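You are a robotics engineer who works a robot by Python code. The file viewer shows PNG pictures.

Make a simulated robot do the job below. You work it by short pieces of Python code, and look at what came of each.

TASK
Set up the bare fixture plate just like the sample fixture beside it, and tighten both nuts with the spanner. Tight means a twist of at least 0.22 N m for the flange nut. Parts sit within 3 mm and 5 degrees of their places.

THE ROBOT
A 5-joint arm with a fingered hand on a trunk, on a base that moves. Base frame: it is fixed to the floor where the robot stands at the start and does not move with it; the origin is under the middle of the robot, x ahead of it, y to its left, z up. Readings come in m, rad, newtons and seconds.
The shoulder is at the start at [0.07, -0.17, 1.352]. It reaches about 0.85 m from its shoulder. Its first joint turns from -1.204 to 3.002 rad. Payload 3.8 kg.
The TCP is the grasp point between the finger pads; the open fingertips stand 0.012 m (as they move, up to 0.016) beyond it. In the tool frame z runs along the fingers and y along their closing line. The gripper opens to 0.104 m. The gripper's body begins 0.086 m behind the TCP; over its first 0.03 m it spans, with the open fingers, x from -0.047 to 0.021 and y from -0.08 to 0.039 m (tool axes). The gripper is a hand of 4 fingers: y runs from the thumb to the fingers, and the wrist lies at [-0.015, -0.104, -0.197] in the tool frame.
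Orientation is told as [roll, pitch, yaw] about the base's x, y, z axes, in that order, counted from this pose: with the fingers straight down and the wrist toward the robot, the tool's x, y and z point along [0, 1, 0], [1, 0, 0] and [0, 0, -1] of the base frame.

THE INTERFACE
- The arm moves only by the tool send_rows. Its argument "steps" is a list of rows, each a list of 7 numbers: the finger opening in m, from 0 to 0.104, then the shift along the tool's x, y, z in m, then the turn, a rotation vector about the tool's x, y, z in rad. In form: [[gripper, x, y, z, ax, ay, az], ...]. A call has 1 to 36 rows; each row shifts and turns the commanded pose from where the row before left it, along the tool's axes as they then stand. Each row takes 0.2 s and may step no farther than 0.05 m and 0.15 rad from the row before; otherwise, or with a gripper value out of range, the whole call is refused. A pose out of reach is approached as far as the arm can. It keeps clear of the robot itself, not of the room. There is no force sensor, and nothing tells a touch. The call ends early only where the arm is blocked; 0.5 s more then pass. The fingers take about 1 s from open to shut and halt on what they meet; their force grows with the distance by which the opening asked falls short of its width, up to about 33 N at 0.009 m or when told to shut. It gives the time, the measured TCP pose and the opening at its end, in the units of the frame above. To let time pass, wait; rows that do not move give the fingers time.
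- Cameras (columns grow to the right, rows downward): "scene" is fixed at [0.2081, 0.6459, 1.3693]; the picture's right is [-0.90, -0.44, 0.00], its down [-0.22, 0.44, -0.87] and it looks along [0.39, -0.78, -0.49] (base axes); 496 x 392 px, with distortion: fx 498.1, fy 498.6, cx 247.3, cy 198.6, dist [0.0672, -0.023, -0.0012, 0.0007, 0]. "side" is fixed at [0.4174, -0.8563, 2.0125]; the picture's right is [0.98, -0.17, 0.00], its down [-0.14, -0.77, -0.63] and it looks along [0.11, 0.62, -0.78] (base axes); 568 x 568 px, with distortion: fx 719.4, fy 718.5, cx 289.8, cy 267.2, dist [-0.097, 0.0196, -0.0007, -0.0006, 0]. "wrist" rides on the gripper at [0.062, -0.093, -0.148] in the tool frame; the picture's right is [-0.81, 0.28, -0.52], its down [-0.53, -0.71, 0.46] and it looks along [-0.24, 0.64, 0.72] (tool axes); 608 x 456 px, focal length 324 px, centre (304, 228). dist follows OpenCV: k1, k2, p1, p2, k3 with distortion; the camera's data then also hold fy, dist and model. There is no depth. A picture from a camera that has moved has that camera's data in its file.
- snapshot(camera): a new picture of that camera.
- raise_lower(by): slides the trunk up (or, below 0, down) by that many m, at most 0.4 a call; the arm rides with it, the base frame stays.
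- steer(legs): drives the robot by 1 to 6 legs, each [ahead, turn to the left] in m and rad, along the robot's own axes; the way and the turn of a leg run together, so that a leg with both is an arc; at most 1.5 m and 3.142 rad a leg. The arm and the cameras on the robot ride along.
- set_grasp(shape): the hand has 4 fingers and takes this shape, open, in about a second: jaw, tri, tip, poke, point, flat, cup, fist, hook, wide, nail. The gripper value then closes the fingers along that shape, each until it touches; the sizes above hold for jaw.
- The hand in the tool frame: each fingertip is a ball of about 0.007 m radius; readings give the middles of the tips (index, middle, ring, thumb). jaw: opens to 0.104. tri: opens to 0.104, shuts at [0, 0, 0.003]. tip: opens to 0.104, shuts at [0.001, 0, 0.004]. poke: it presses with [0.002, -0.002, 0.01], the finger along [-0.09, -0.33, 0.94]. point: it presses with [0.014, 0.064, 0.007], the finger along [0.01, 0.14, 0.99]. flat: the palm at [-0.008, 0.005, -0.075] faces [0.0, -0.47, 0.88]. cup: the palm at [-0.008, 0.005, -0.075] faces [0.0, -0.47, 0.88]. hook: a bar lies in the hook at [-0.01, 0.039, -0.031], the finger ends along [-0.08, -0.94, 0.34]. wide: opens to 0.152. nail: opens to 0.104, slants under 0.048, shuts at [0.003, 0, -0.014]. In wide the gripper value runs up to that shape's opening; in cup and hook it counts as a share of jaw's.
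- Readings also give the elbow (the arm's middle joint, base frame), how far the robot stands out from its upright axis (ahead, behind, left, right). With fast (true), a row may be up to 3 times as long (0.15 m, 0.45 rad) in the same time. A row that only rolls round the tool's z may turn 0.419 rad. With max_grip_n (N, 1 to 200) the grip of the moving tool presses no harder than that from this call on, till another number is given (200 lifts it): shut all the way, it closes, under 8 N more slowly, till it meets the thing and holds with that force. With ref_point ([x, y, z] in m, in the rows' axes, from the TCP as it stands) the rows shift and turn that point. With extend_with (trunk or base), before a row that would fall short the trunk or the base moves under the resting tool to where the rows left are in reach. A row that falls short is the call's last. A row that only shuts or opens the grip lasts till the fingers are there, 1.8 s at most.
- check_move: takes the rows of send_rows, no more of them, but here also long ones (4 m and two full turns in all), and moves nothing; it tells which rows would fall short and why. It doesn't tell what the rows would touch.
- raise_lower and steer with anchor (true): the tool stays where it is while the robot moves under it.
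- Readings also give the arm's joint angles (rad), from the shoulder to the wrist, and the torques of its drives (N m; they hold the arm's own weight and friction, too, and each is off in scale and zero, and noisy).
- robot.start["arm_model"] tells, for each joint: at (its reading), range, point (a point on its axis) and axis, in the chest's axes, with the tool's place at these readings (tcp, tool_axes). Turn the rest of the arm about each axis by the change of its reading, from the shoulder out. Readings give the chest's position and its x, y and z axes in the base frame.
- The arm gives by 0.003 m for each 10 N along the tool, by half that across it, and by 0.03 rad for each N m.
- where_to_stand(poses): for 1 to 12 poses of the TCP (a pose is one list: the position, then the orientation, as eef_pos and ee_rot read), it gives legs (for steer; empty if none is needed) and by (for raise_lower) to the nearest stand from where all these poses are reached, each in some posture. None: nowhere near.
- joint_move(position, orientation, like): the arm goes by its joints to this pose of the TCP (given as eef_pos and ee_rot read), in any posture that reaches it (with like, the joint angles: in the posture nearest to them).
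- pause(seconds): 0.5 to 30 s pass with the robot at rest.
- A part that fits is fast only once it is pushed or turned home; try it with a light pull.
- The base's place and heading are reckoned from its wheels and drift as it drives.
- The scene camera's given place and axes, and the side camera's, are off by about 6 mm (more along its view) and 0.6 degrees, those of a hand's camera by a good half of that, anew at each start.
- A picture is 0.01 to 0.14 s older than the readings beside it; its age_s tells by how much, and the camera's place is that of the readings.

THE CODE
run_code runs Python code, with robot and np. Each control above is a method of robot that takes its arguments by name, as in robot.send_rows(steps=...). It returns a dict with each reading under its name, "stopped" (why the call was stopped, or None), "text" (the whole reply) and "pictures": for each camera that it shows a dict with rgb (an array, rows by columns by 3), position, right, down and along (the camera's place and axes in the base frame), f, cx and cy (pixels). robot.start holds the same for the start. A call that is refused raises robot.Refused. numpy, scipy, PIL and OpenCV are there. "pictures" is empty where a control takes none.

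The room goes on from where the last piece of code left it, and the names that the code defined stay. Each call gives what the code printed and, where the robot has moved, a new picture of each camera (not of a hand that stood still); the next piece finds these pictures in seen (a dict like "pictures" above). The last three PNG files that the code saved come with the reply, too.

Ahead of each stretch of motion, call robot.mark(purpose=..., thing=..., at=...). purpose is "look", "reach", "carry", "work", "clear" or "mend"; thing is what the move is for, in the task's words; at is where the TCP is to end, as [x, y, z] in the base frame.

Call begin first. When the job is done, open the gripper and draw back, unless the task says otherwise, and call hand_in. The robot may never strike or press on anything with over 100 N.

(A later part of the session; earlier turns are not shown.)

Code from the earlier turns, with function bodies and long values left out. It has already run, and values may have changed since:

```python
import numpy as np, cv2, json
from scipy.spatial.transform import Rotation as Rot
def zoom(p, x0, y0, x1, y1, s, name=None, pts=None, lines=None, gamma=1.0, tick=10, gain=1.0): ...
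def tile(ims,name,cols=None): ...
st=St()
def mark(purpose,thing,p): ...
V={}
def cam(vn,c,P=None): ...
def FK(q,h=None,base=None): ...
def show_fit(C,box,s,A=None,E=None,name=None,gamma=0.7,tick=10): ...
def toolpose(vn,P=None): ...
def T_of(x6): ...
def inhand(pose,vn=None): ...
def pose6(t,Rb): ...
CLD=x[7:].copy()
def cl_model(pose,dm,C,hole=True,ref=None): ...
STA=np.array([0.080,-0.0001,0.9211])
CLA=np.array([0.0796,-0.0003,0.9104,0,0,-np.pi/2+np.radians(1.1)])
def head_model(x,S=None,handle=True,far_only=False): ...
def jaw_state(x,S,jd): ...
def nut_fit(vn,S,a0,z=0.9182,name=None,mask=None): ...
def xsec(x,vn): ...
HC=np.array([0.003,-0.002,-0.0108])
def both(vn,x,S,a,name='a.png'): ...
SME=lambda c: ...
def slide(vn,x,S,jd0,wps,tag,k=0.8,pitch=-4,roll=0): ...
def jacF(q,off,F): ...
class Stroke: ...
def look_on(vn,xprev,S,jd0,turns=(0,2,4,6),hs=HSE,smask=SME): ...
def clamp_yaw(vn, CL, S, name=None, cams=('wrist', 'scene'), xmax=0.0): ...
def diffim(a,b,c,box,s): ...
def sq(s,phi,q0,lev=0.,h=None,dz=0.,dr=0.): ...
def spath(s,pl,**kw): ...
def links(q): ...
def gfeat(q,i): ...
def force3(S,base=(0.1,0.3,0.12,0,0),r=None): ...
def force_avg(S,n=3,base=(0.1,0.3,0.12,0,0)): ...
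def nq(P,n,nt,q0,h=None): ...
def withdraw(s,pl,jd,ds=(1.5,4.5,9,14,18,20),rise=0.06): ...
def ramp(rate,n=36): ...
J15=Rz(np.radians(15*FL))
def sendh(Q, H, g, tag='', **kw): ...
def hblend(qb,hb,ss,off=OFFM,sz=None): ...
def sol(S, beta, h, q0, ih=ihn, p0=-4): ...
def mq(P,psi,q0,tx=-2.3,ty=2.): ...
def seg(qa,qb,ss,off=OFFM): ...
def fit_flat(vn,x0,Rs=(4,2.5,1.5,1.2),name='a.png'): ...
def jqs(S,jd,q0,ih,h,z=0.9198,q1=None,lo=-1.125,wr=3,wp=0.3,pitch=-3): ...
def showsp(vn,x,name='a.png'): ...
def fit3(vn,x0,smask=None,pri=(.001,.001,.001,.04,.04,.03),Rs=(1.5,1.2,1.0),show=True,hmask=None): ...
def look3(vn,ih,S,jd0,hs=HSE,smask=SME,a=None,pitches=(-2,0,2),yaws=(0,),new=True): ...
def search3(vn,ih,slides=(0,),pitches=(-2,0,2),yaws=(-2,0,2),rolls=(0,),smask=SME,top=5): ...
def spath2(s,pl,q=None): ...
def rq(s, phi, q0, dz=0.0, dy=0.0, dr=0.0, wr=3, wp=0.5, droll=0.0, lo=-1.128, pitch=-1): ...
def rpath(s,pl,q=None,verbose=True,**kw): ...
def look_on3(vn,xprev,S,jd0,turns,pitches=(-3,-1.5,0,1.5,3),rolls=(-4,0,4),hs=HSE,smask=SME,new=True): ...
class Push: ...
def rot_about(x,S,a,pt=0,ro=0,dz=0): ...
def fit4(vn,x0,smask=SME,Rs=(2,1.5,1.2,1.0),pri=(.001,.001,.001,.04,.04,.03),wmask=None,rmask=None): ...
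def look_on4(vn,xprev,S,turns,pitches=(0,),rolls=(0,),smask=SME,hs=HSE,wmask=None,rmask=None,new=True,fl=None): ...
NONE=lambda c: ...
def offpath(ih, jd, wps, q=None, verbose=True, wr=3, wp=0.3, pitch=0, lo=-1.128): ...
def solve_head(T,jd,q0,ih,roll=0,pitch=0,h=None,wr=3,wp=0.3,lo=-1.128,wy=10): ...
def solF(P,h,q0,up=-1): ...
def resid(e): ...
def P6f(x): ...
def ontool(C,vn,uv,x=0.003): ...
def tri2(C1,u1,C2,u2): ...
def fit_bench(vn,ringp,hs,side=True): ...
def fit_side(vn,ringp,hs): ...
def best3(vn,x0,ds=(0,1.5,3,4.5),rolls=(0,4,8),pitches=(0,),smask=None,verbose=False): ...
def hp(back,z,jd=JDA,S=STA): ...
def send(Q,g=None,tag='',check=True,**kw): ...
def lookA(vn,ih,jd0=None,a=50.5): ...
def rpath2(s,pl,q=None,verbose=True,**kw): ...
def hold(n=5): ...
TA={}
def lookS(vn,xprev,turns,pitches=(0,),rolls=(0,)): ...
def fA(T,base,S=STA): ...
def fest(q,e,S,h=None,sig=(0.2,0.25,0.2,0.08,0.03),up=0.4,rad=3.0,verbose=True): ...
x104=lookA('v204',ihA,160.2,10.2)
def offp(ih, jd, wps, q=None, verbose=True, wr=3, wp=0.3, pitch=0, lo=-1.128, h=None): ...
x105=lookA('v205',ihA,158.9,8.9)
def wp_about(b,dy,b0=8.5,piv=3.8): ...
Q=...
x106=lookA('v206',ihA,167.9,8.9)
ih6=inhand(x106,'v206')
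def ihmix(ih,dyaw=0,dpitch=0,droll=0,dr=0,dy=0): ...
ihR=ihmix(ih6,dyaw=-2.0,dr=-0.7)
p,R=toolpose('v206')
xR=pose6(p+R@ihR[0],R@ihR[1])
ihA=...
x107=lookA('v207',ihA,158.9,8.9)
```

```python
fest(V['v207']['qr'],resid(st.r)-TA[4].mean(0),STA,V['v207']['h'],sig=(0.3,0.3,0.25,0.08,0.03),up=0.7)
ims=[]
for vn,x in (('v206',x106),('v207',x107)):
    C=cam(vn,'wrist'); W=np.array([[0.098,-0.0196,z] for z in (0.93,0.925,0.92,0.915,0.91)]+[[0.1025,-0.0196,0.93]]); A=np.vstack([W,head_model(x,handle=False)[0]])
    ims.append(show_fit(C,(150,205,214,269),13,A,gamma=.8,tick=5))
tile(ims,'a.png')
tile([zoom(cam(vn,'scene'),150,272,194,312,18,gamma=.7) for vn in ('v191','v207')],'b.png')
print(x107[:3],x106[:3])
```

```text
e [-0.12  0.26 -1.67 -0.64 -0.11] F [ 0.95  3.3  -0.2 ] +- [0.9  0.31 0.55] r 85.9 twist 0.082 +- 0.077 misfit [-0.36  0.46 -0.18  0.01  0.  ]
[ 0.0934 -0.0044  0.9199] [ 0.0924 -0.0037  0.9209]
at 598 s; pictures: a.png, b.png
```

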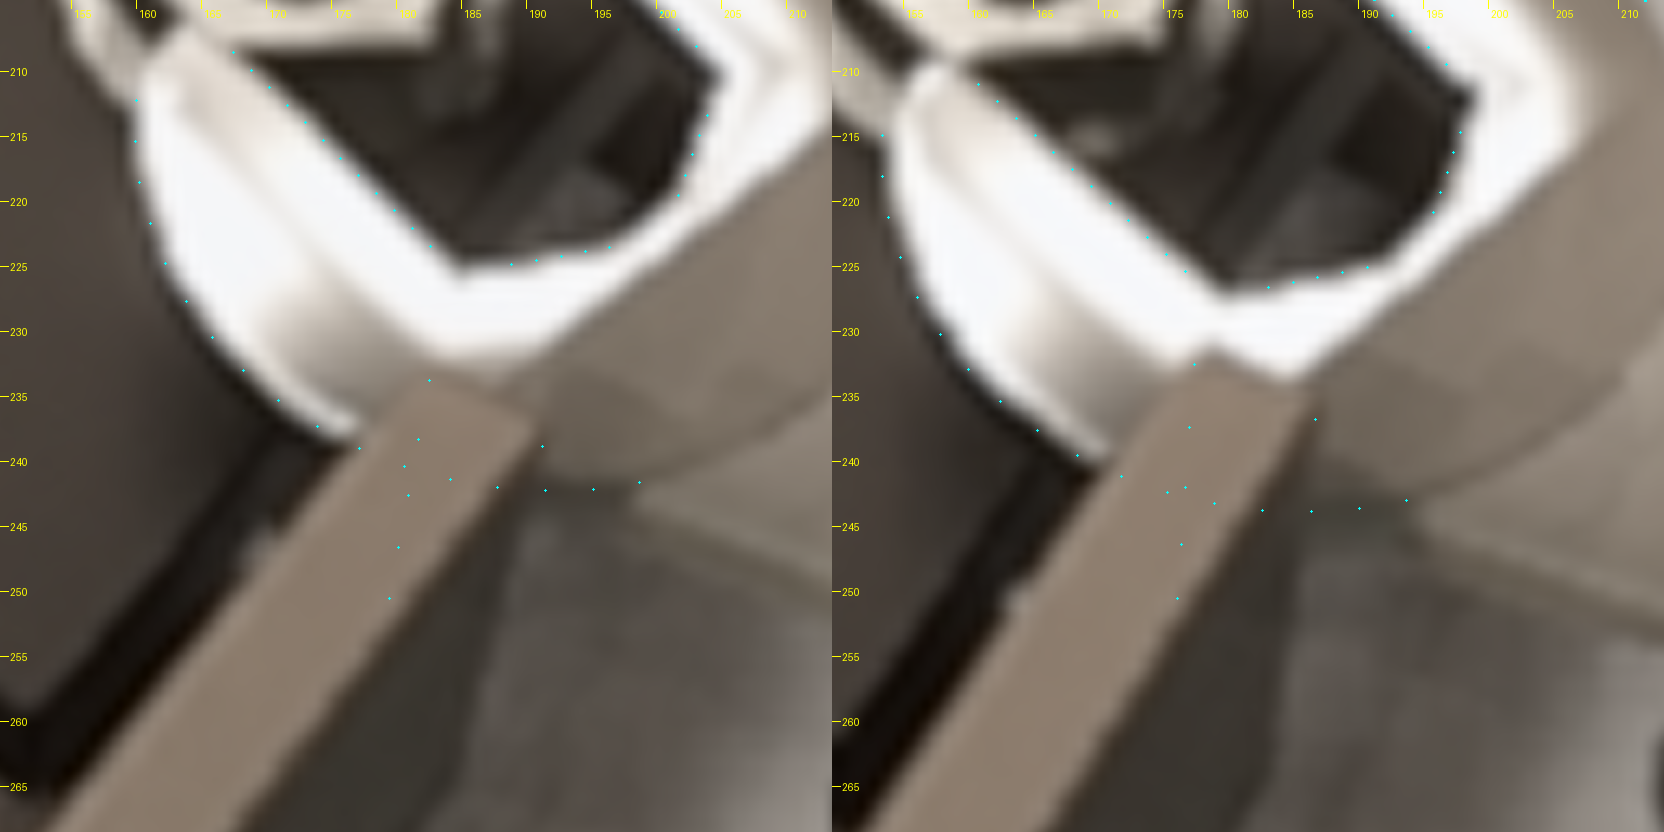

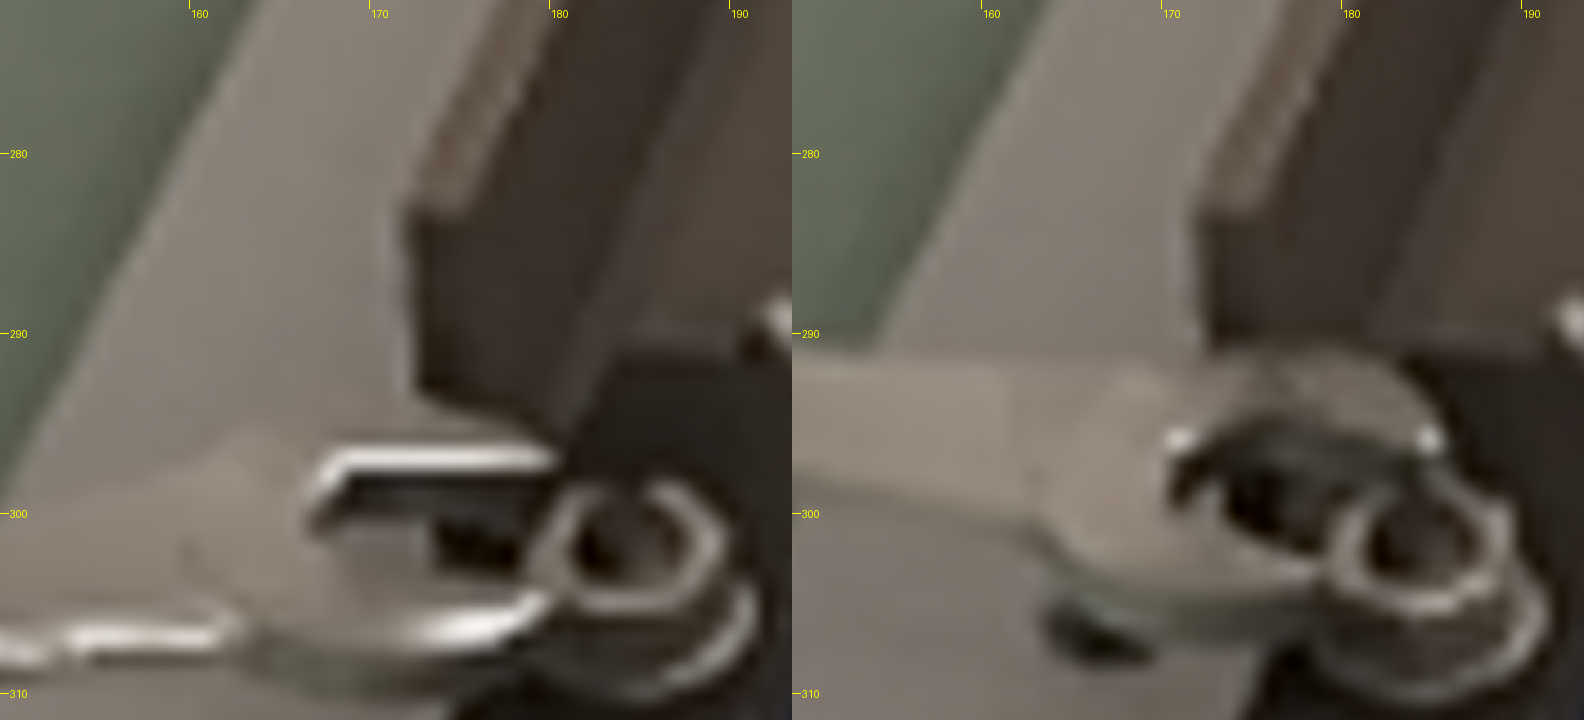

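```python
def geo(back,lat,th,jd0=158.9,Wc=np.array([0.0982,-0.0186]),W=6.87,TL=11.7):
    e=np.array([np.cos(np.radians(jd0)),np.sin(np.radians(jd0))]); l=np.array([-e[1],e[0]]); a=np.radians(th); ej=np.array([np.cos(a),np.sin(a)]); lj=np.array([-ej[1],ej[0]])
    c=np.array([10.2-back,lat])-10.2*ej; cw=STA[:2]*1000+c[0]*e+c[1]*l
    Ns=np.array([[np.cos(b),np.sin(b)] for b in np.radians(30+60*np.arange(6))]); out=[]
    for sgn in (1,-1):
        pts=[c+ej*s+sgn*lj*W for s in np.linspace(0,TL,60)]+[c+ej*(TL-0.5*k)+sgn*lj*(W+k) for k in (0.5,1,1.5,2)]
        out.append(min((Ns@p).max()-6.6 for p in pts))
    return 'wall %.1f left %.2f right %.2f'%(np.linalg.norm(cw-Wc*1000)-14.9,*out)
print('now',geo(13.9,-0.4,3.4),'| v206',geo(12.8,-0.3,6.6))
for w in [(13.9,-0.1,6),(14.4,-0.1,9),(15.0,-0.2,12),(16,-0.5,16),(17.3,-1.5,22),(19,-3,30)]: print(w,geo(*w))
```

```text
now wall 0.3 left -0.11 right 0.57 | v206 wall 1.5 left -0.11 right 0.35
(13.9, -0.1, 6) wall 0.5 left 0.19 right 0.18
(14.4, -0.1, 9) wall 0.6 left 0.30 right 0.05
(15.0, -0.2, 12) wall 0.9 left 0.94 right 0.01
(16, -0.5, 16) wall 1.3 left 2.07 right 0.09
(17.3, -1.5, 22) wall 2.6 left 3.29 right 0.71
(19, -3, 30) wall 4.8 left 4.72 right 1.60
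at 598 s; pictures: none, as the robot has not moved
```

```python
ih7=inhand(x107,'v207'); ihR=ihmix(ih7,dr=-0.7); p,R=toolpose('v207'); xR=pose6(p+R@ihR[0],R@ihR[1]); print(jaw_state(xR,STA,158.9))
ihA=slide('v207',xR,STA,158.9,[(13.9,914.9,-0.2,5.5),(14.5,915.1,-0.3,9),(15.2,915.4,-0.6,12.5),(16.3,915.9,-1.2,17),(17.8,917,-2.4,23)],'A swing out',k=0.5,roll=-3.5); print(resid(st.r).round(2))
x108=lookA('v208',ihA,181.9,8.9)
```

```text
back 14.5 lat(centre) -1.2 lat(tips) -0.6 | yaw err 3.4 pitch 2.2 roll -3.5 | tip bottoms 914.2 915.0 centre bottom 914.2
    back 13.9 lat(centre) -1.1 lat(tips) -0.1 | yaw err 5.5 pitch 1.4 roll -3.5 | tip bottoms 914.5 915.3 centre bottom 914.7
    back 14.4 lat(centre) -1.8 lat(tips) -0.2 | yaw err 9.0 pitch -0.3 roll -3.5 | tip bottoms 914.7 915.5 centre bottom 915.2
    back 14.9 lat(centre) -2.7 lat(tips) -0.5 | yaw err 12.5 pitch -2.0 roll -3.5 | tip bottoms 915.0 915.8 centre bottom 915.8
    back 15.7 lat(centre) -4.0 lat(tips) -1.1 | yaw err 17.0 pitch -4.0 roll -3.5 | tip bottoms 915.5 916.3 centre bottom 916.6
    back 16.8 lat(centre) -6.2 lat(tips) -2.2 | yaw err 23.0 pitch -6.7 roll -3.5 | tip bottoms 916.6 917.4 centre bottom 918.2
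[A swing out] t=599.0 stop=None eef=[0.5753, 0.2974, 0.9218] open=0.0069 dq=[-0.0002  0.0001 -0.0064  0.0061  0.0001] chest=[0.0153, 0.0042, 1.2344] odo=[0.0198, 0.0046, 1.198]
   reached-planned mm [ 1.5 -0.4  0.8]
[0.0032, 0.0092, -0.0139] [0.0021, -0.0142, -0.0138] 0.0069 [12.23  6.75 -3.32  0.16  0.08]
[ 0.3  -0.14 -0.79  0.02  0.03]
D [-0.0004  0.0002 -0.0009 -0.     -0.002  -0.0033]
rigid : back 19.6 lat(centre) 1.5 lat(tips) 1.4 | yaw err -0.2 pitch -6.8 roll -3.4 | tip bottoms 916.4 917.2 centre bottom 918.1
res 0.24 n 301 r 71.5 centre-mid y 1.6 z 4.8 | pitch -14.1 roll -13.1 yaw -0.1| idx edge-ball [-3.7  3.4] thumb edge-ball [6.9 6.2] sep 23.4
fitted: back 22.0 lat(centre) 3.9 lat(tips) 4.2 | yaw err 2.0 pitch -11.5 roll -8.5 | tip bottoms 908.2 910.1 centre bottom 911.2
at 599 s; pictures: scene, wrist, side, a.png
```

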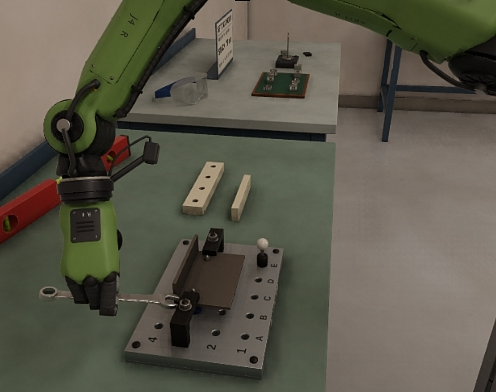

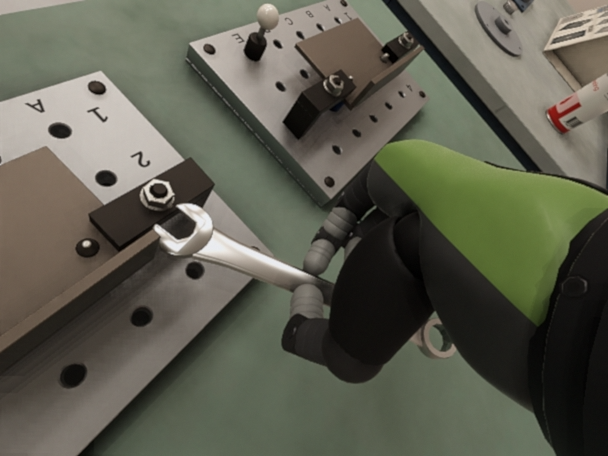

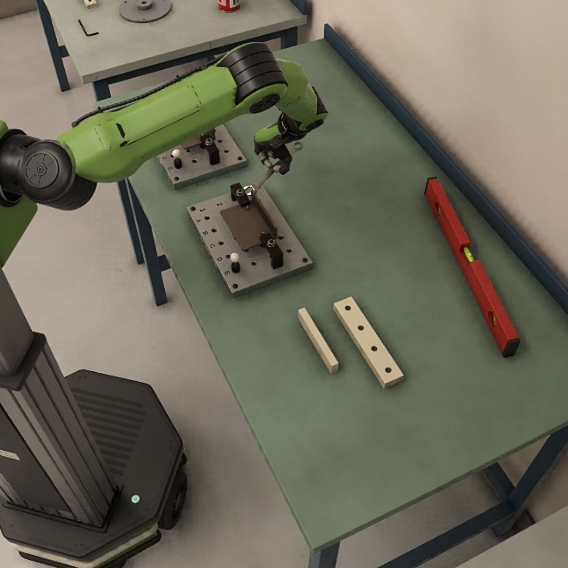

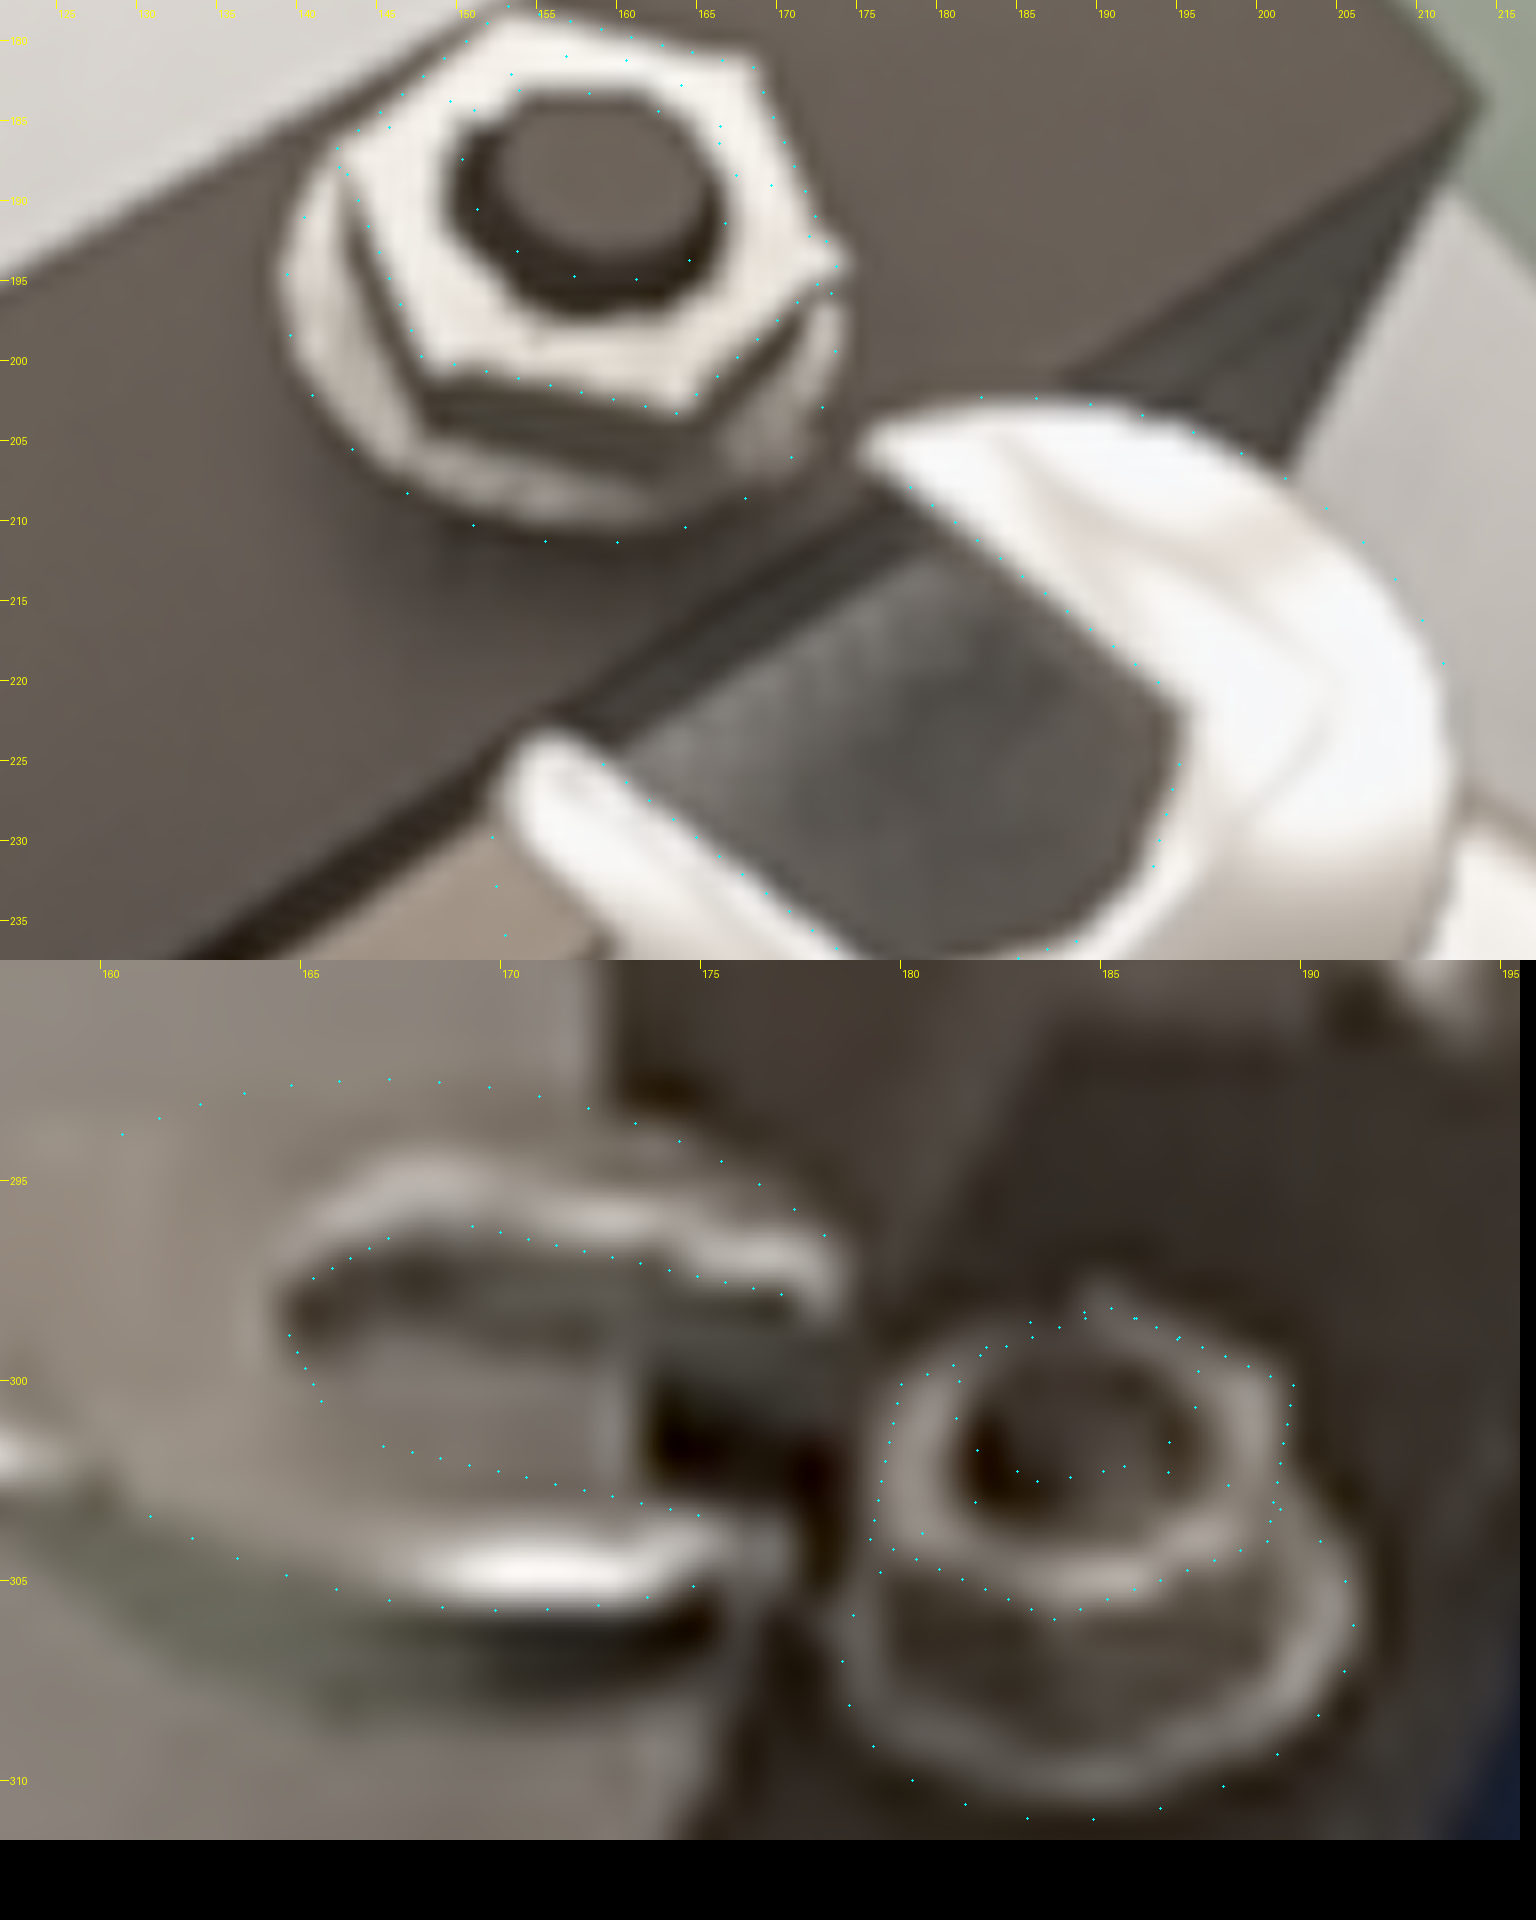

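```python
ih8=inhand(x108,'v208'); p,R=toolpose('v208')
t,Rb=T_of(x108); Rj=Rb@J15
tipL=t+Rj@[0.0117,0.0069,-0.0055]; tipR=t+Rj@[0.0117,-0.0069,-0.0055]; print('tips',tipL.round(4),tipR.round(4),'head',t.round(4))
print('clamp',CLA,CLD)
ihT=ihmix(ih8,dpitch=7,dr=-12); print(xsec(pose6(p+R@ihT[0],R@ihT[1]),'v208'))
C=cam('v208','wrist'); tc,Rc=T_of(CLA); A=cl_model(CLA,CLD,C,False,CLA)[0]; k=(abs(A[:,1])<0.02)&(A[:,0]>0.085); print(A[k].round(4)[:12])
showsp('v208',x108)
```

```text
tips [ 0.0916 -0.0106  0.908 ] [0.0903 0.003  0.9101] head [ 0.1014 -0.0039  0.9167]
clamp [ 0.0796 -0.0003  0.9104  0.      0.     -1.5516] [-0.0316  0.0311  0.0106  0.0095  0.0113  0.0395  0.0048]
r 59.7 centre-mid y 1.6 z 4.8 | pitch -7.1 roll -13.4 yaw -0.1| idx edge-ball [-3.7  3.3] thumb edge-ball [6.9 6.3] sep 23.4
[[ 0.0899  0.0183  0.9009]
 [ 0.09    0.0146  0.9009]
 [ 0.09    0.011   0.9009]
 [ 0.0901  0.0073  0.9009]
 [ 0.0902  0.0036  0.9009]
 [ 0.0902 -0.      0.9009]
 [ 0.0903 -0.0037  0.9009]
 [ 0.0904 -0.0074  0.9009]
 [ 0.0905 -0.011   0.9009]
 [ 0.0905 -0.0147  0.9009]
 [ 0.0906 -0.0184  0.9009]]
at 599 s; pictures: a.png
```

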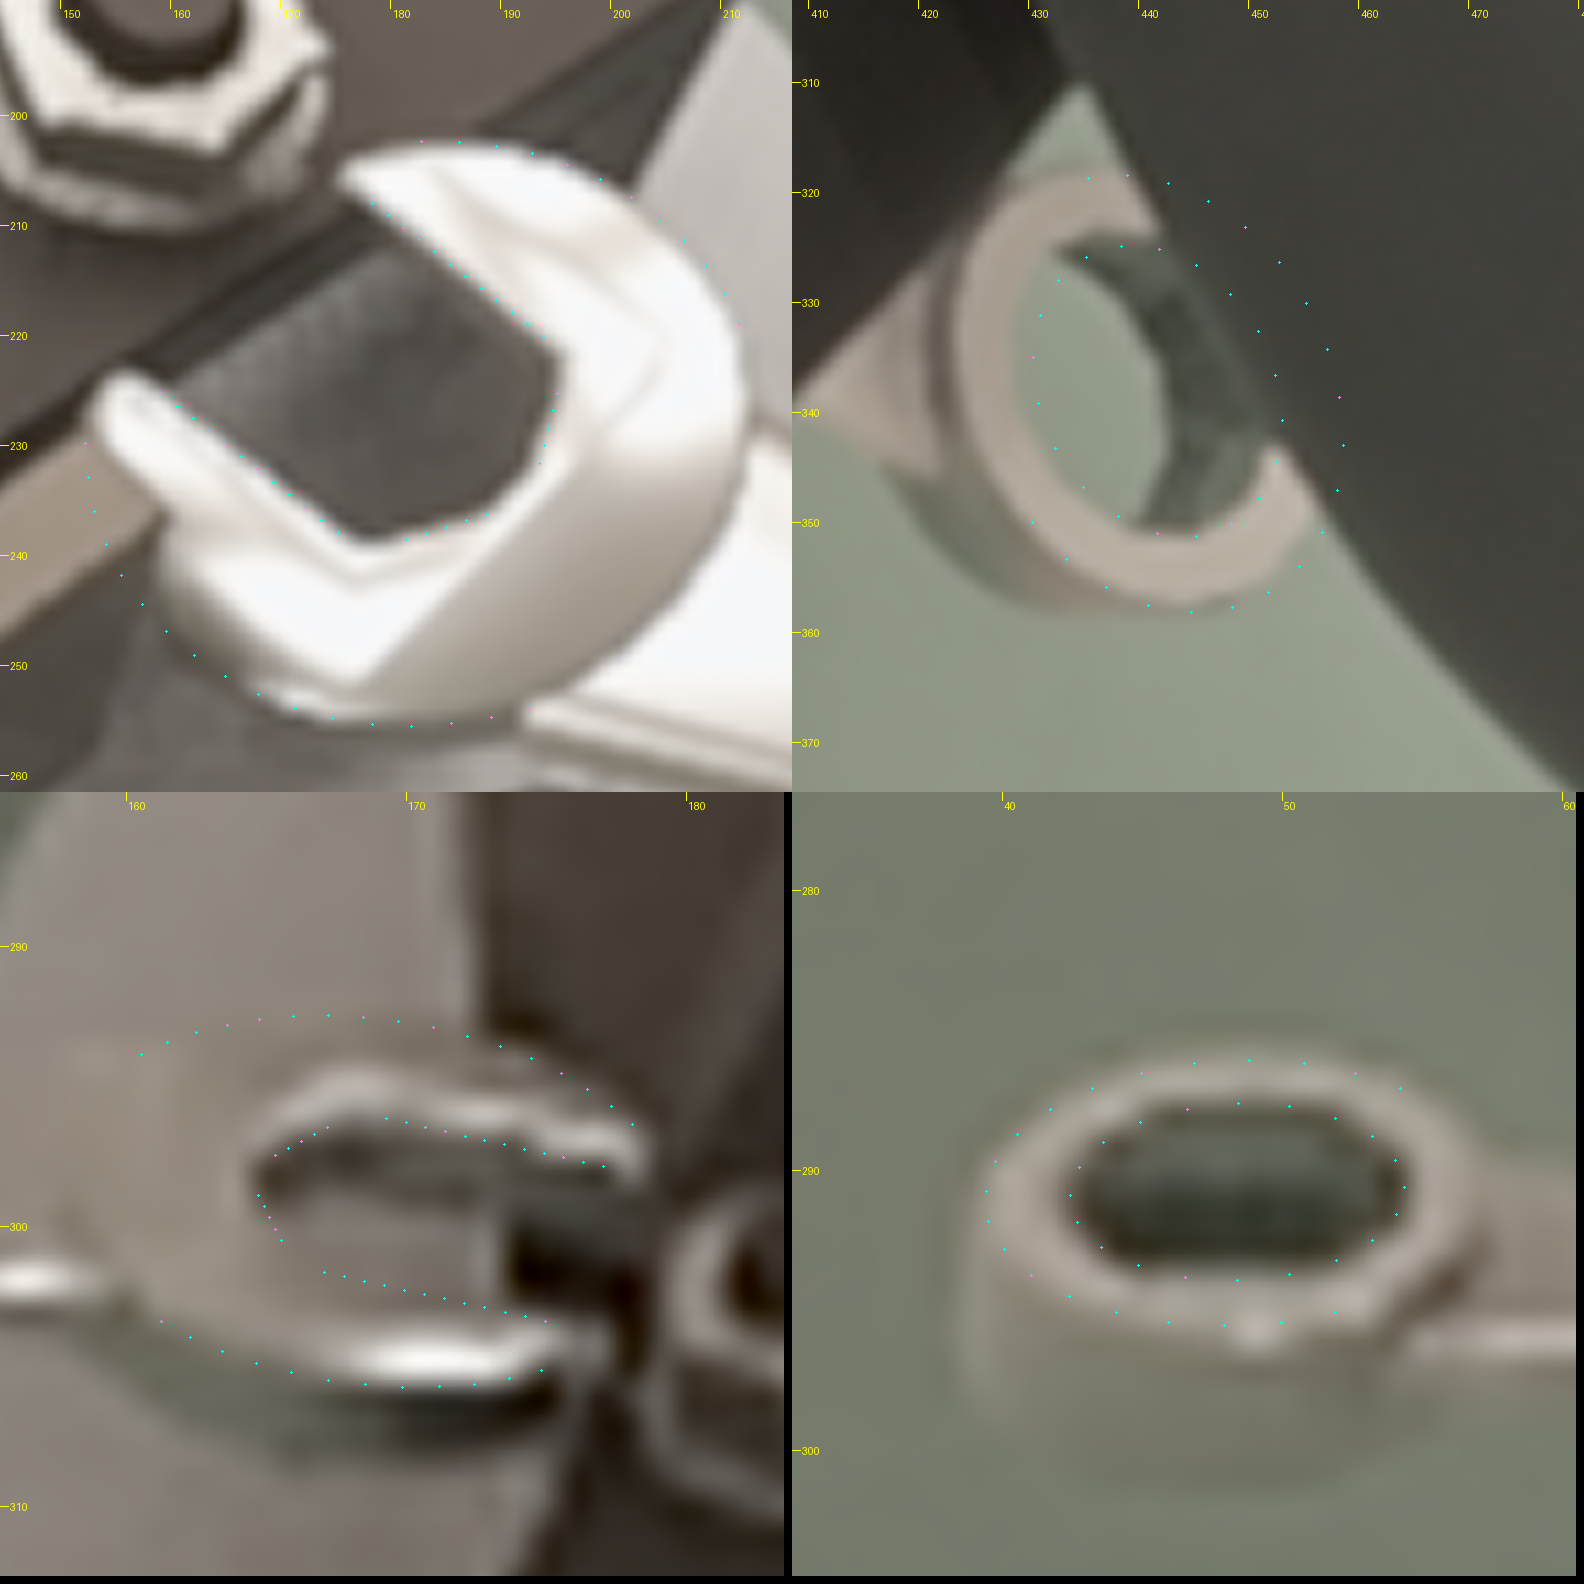

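```python
def reslide(vn,x,steps,pt=(0.0117,0.0069,-0.0055),q=None,verbose=True):
    # steps: (tip advance mm, pinch slide mm (+ outward), in-hand pitch change, hand yaw change, hand roll change); the point pt of the jaw is the fixed one
    ih=inhand(x,vn); q=st.q if q is None else q; p,R=FK(q); o=ih[0]+ih[1]@J15@np.array(pt); P0=p+R@o; M0=R@ih[1]@J15; y0=np.degrees(np.arctan2(M0[1,0],M0[0,0])); r0=np.degrees(np.arcsin(M0[2,1]))
    e=(R@ih[1])[:,0].copy(); e[2]=0; e/=np.linalg.norm(e); Q=[]
    for adv,dr,dp,dy,dro in steps:
        i2=ihmix(ih,dpitch=dp,dr=dr); q,a=solve_head(P0+e*adv/1000,y0+dy,q,(i2[0]+i2[1]@J15@np.array(pt),i2[1]),r0+dro,0); Q.append(q); p,R=FK(q)
        if verbose: print((adv,dr,dp,dy,dro),q.round(3),a.round(1),'pinch',((p+R@HC)*1000).round(1))
    return np.array(Q),i2
print(((FK(st.q)[0]+FK(st.q)[1]@HC)*1000).round(1))
mark('mend','spanner: slide the pinch back to its balance point',FK(st.q)[0]+[-0.012,-0.004,-0.008])
Q,ihP=reslide('v208',x108,[(2.2,0,0,0,0),(3.8,-0.5,1.2,0,0),(4.3,-3,3,0,0),(4.3,-5.5,4.5,0,0)])
send(Q,0.0,tag='re-slide'); print(st.r['fingertips'][0],st.r['fingertips'][3],resid(st.r).round(2))
x109=lookA('v209',ihP,181.9,8.9)
```

```text
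[166.4  18.7 932.5]
(2.2, 0, 0, 0, 0) [-0.931  2.219  1.468  0.65   1.384] [ -0.  -10.9  -8.5] pinch [164.5  18.  931.9]
(3.8, -0.5, 1.2, 0, 0) [-0.93   2.213  1.476  0.643  1.376] [-0.  -9.9 -8.5] pinch [163.   17.4 930.3]
(4.3, -3, 3, 0, 0) [-0.928  2.204  1.489  0.629  1.362] [-0.  -8.4 -8.5] pinch [160.8  16.4 927.8]
(4.3, -5.5, 4.5, 0, 0) [-0.926  2.196  1.5    0.618  1.351] [-0.  -7.1 -8.5] pinch [158.8  15.7 925.8]
[re-slide] t=600.4 stop=None eef=[0.5689, 0.2922, 0.9166] open=0.0063 dq=[ 0.0034 -0.0044 -0.0037  0.0046 -0.0002] chest=[0.0162, 0.0057, 1.234] odo=[0.0198, 0.0047, 1.198]
   reached-planned mm [ 1.3 -0.4  0.8]
[0.0041, 0.0103, -0.0136] [0.0009, -0.0124, -0.0151] [-0.26  0.48  1.11  0.79  0.07]
D [ 0.      0.0002 -0.0004 -0.0005 -0.0021 -0.003 ]
rigid : back 18.3 lat(centre) 5.0 lat(tips) 5.3 | yaw err 1.9 pitch -7.2 roll -8.7 | tip bottoms 908.5 910.5 centre bottom 910.8
res 0.25 n 293 r 62.6 centre-mid y 0.9 z 5.8 | pitch -11.1 roll -15.2 yaw -1.5| idx edge-ball [-4.1  3.3] thumb edge-ball [5.9 8.3] sep 23.0
fitted: back 22.4 lat(centre) 4.7 lat(tips) 5.3 | yaw err 3.5 pitch -8.0 roll -10.8 | tip bottoms 906.8 909.3 centre bottom 909.4
at 600 s; pictures: scene, wrist, side, a.png
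```

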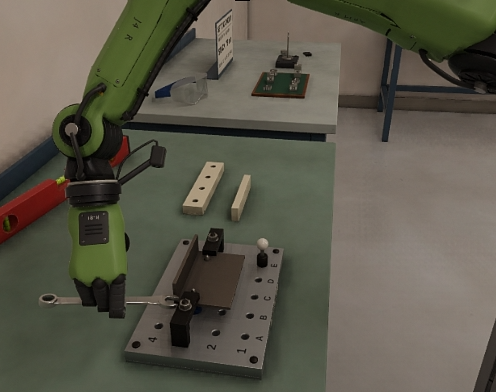

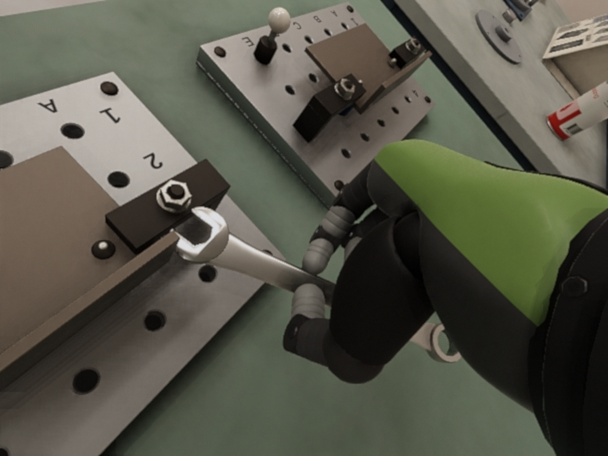

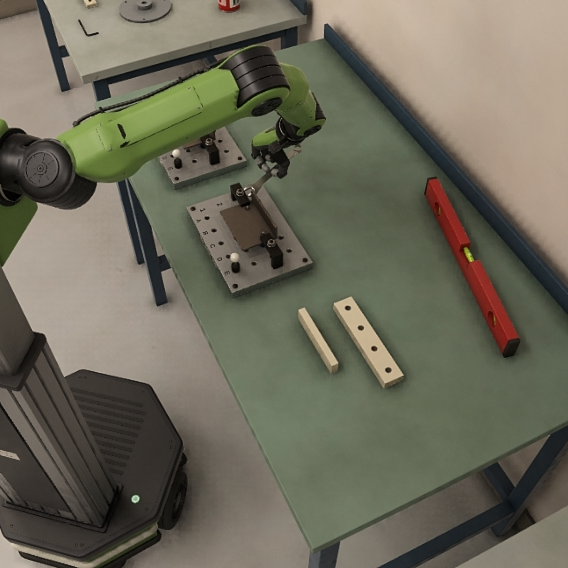

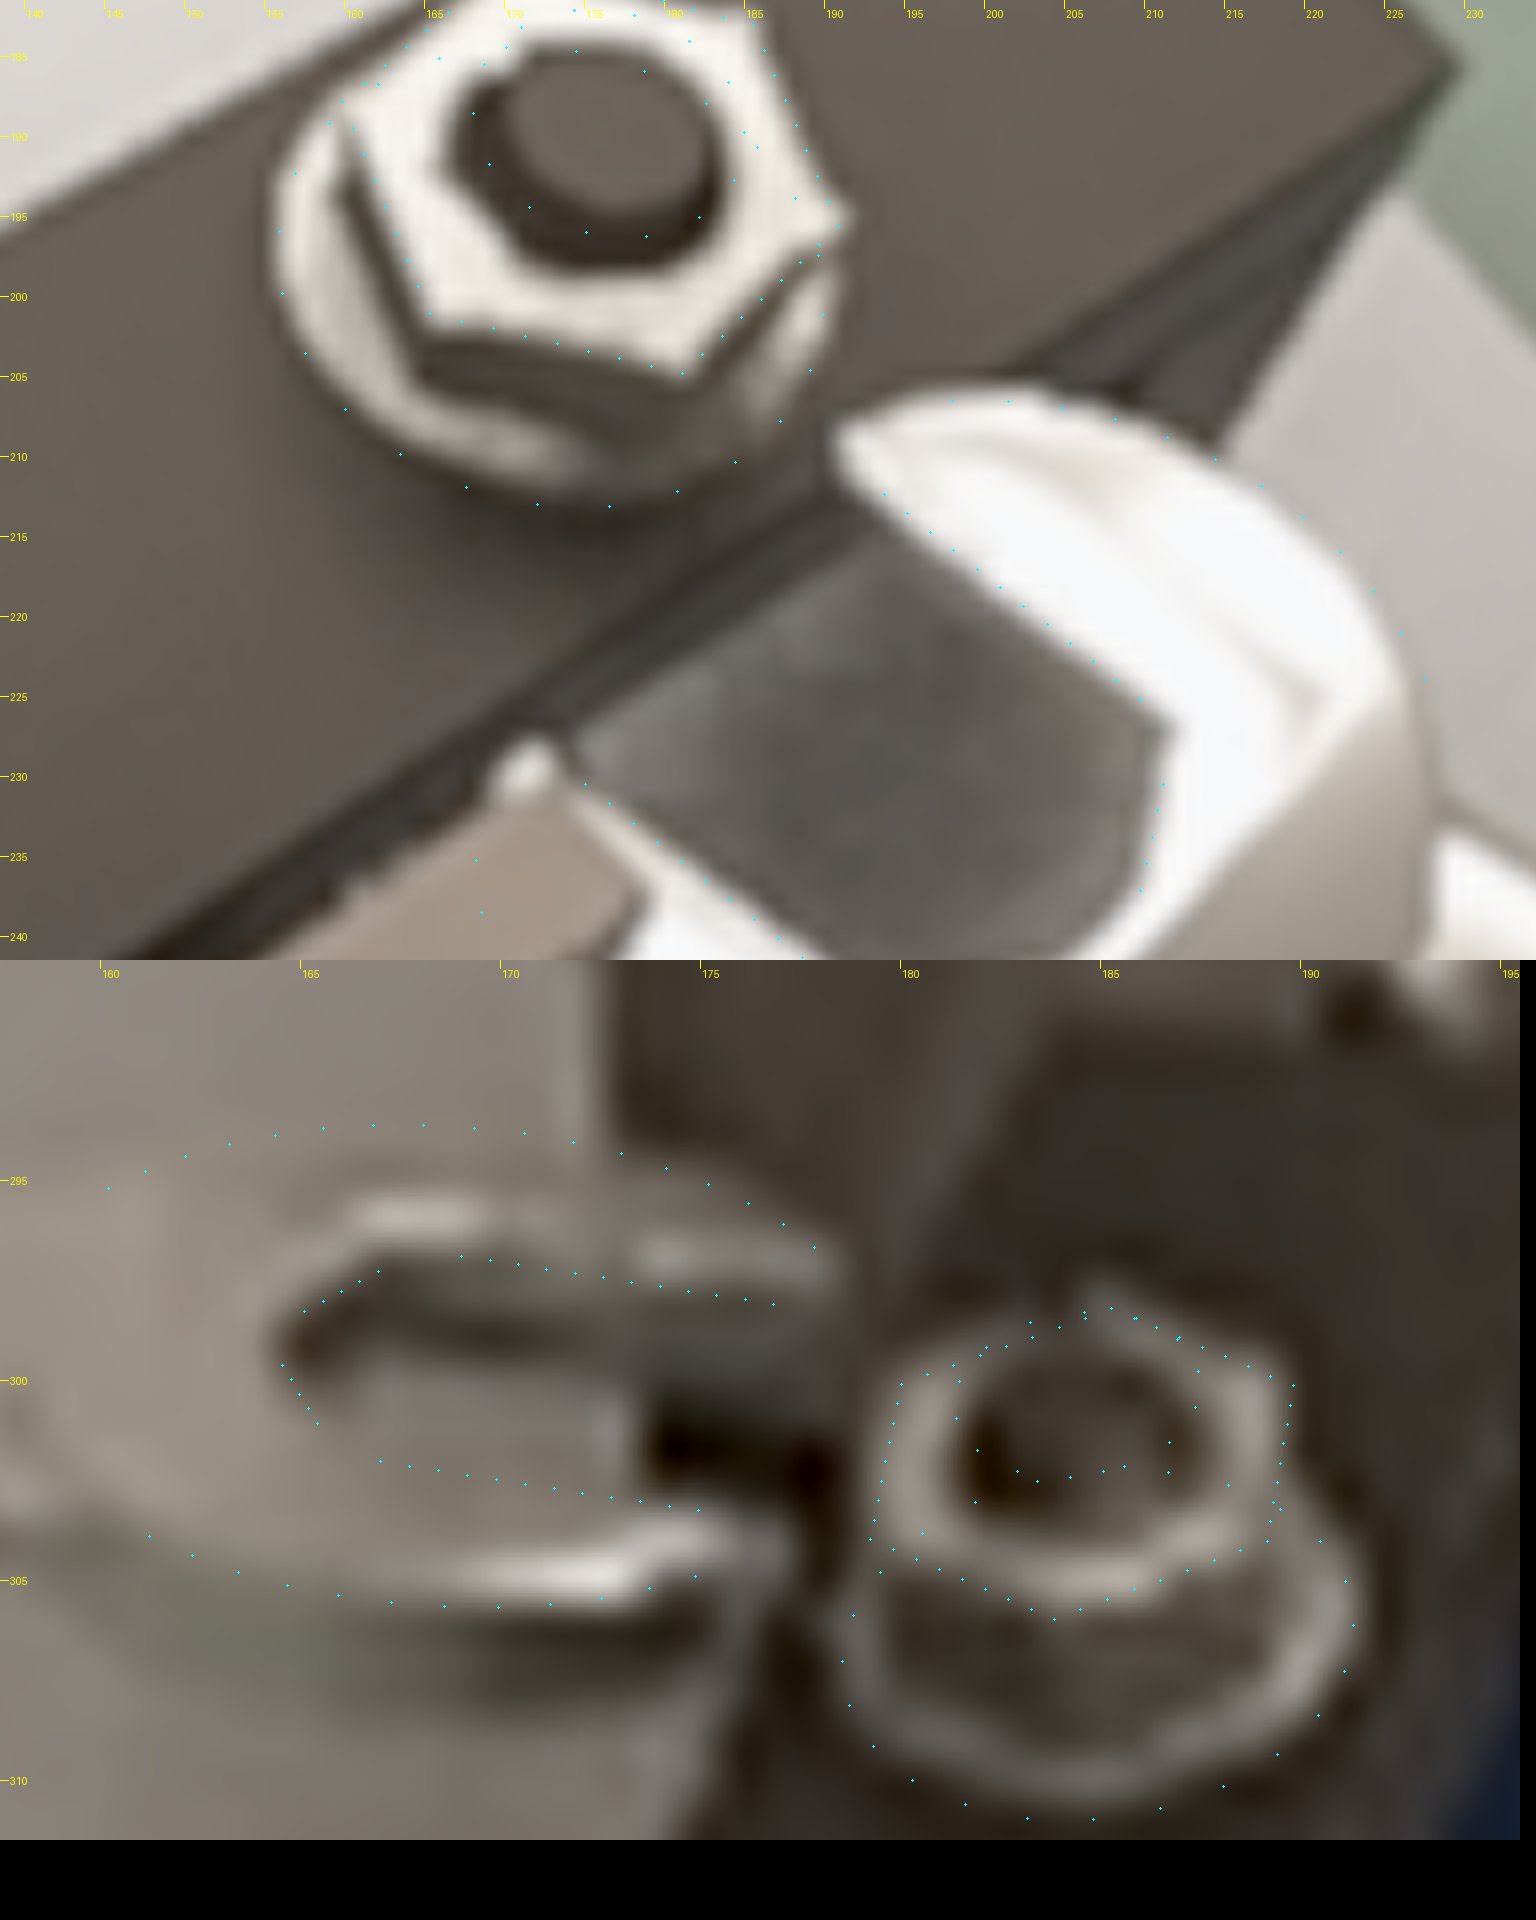

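```python
Q1,ihP=reslide('v209',x109,[(0,-1.5,0.6,0,0),(0,-3.2,1.3,0,0)],pt=(0.0117,-0.0069,-0.0055))
ihP=ihmix(ihP,dr=0.9,dyaw=1.2)
Q2=offp(ihP,200,[(2.5,0,0,0,0),(5,-1.5,0.5,0.5,1),(7.5,-5,3,2,3),(8,-9,10,5,5)],q=Q1[-1])
send(np.vstack([Q1,Q2]),0.0,tag='re-slide, clear'); print(st.r['fingertips'][0],st.r['fingertips'][3],resid(st.r).round(2))
x110=lookA('v210',ihP,190,8.9)
clamp_yaw('v210',CLA,STA); y=nut_fit('v210',STA,8.9)
```

```text
(0, -1.5, 0.6, 0, 0) [-0.926  2.194  1.503  0.616  1.349] [ -0.   -7.2 -10.6] pinch [157.7  15.3 924.6]
(0, -3.2, 1.3, 0, 0) [-0.926  2.19   1.508  0.613  1.344] [ -0.   -6.5 -10.6] pinch [156.3  14.7 923.5]
(2.5, 0, 0, 0, 0) [-0.925  2.193  1.507  0.607  1.342] [ -0.   -7.2 -10.6]
(5, -1.5, 0.5, 0.5, 1) [-0.935  2.216  1.498  0.608  1.352] [-0.  -7.5 -9.6]
(7.5, -5, 3, 2, 3) [-0.954  2.262  1.479  0.628  1.371] [-0.  -7.3 -7.6]
(8, -9, 10, 5, 5) [-0.971  2.316  1.449  0.682  1.378] [-0.  -6.3 -5.6]
[re-slide, clear] t=602.0 stop=None eef=[0.564, 0.3057, 0.9221] open=0.0063 dq=[ 0.0024 -0.0022  0.      0.0057  0.004 ] chest=[0.0161, 0.0054, 1.2336] odo=[0.0198, 0.0046, 1.198]
   reached-planned mm [-0.9 -0.3  0.5]
[0.0041, 0.0103, -0.0136] [0.0022, -0.0128, -0.0147] [ 0.71  0.64 -0.73  0.15  0.02]
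D [ 0.0009  0.0005 -0.0002 -0.0006 -0.0027 -0.0026]
rigid : back 25.6 lat(centre) -3.9 lat(tips) -4.0 | yaw err -0.8 pitch -6.1 roll -5.6 | tip bottoms 917.1 918.4 centre bottom 918.9
res 0.22 n 290 r 60.5 centre-mid y 0.9 z 5.7 | pitch -11.2 roll -14.6 yaw -3.0| idx edge-ball [-4.3  3.5] thumb edge-ball [6.1 7.9] sep 23.2
fitted: back 25.8 lat(centre) -0.6 lat(tips) -0.2 | yaw err 2.1 pitch -7.1 roll -5.4 | tip bottoms 916.0 917.3 centre bottom 917.9
v210 ['wrist yaw off -1.51 (res 0.23 n 35) shift [0.6 0.3]', 'scene yaw off -1.22 (res 0.10 n 51) shift [0.7 0.9]']
v210 nut offset [0.09 0.13] flats 15.1 res 0.21
at 602 s; pictures: scene, wrist, side, a.png
```

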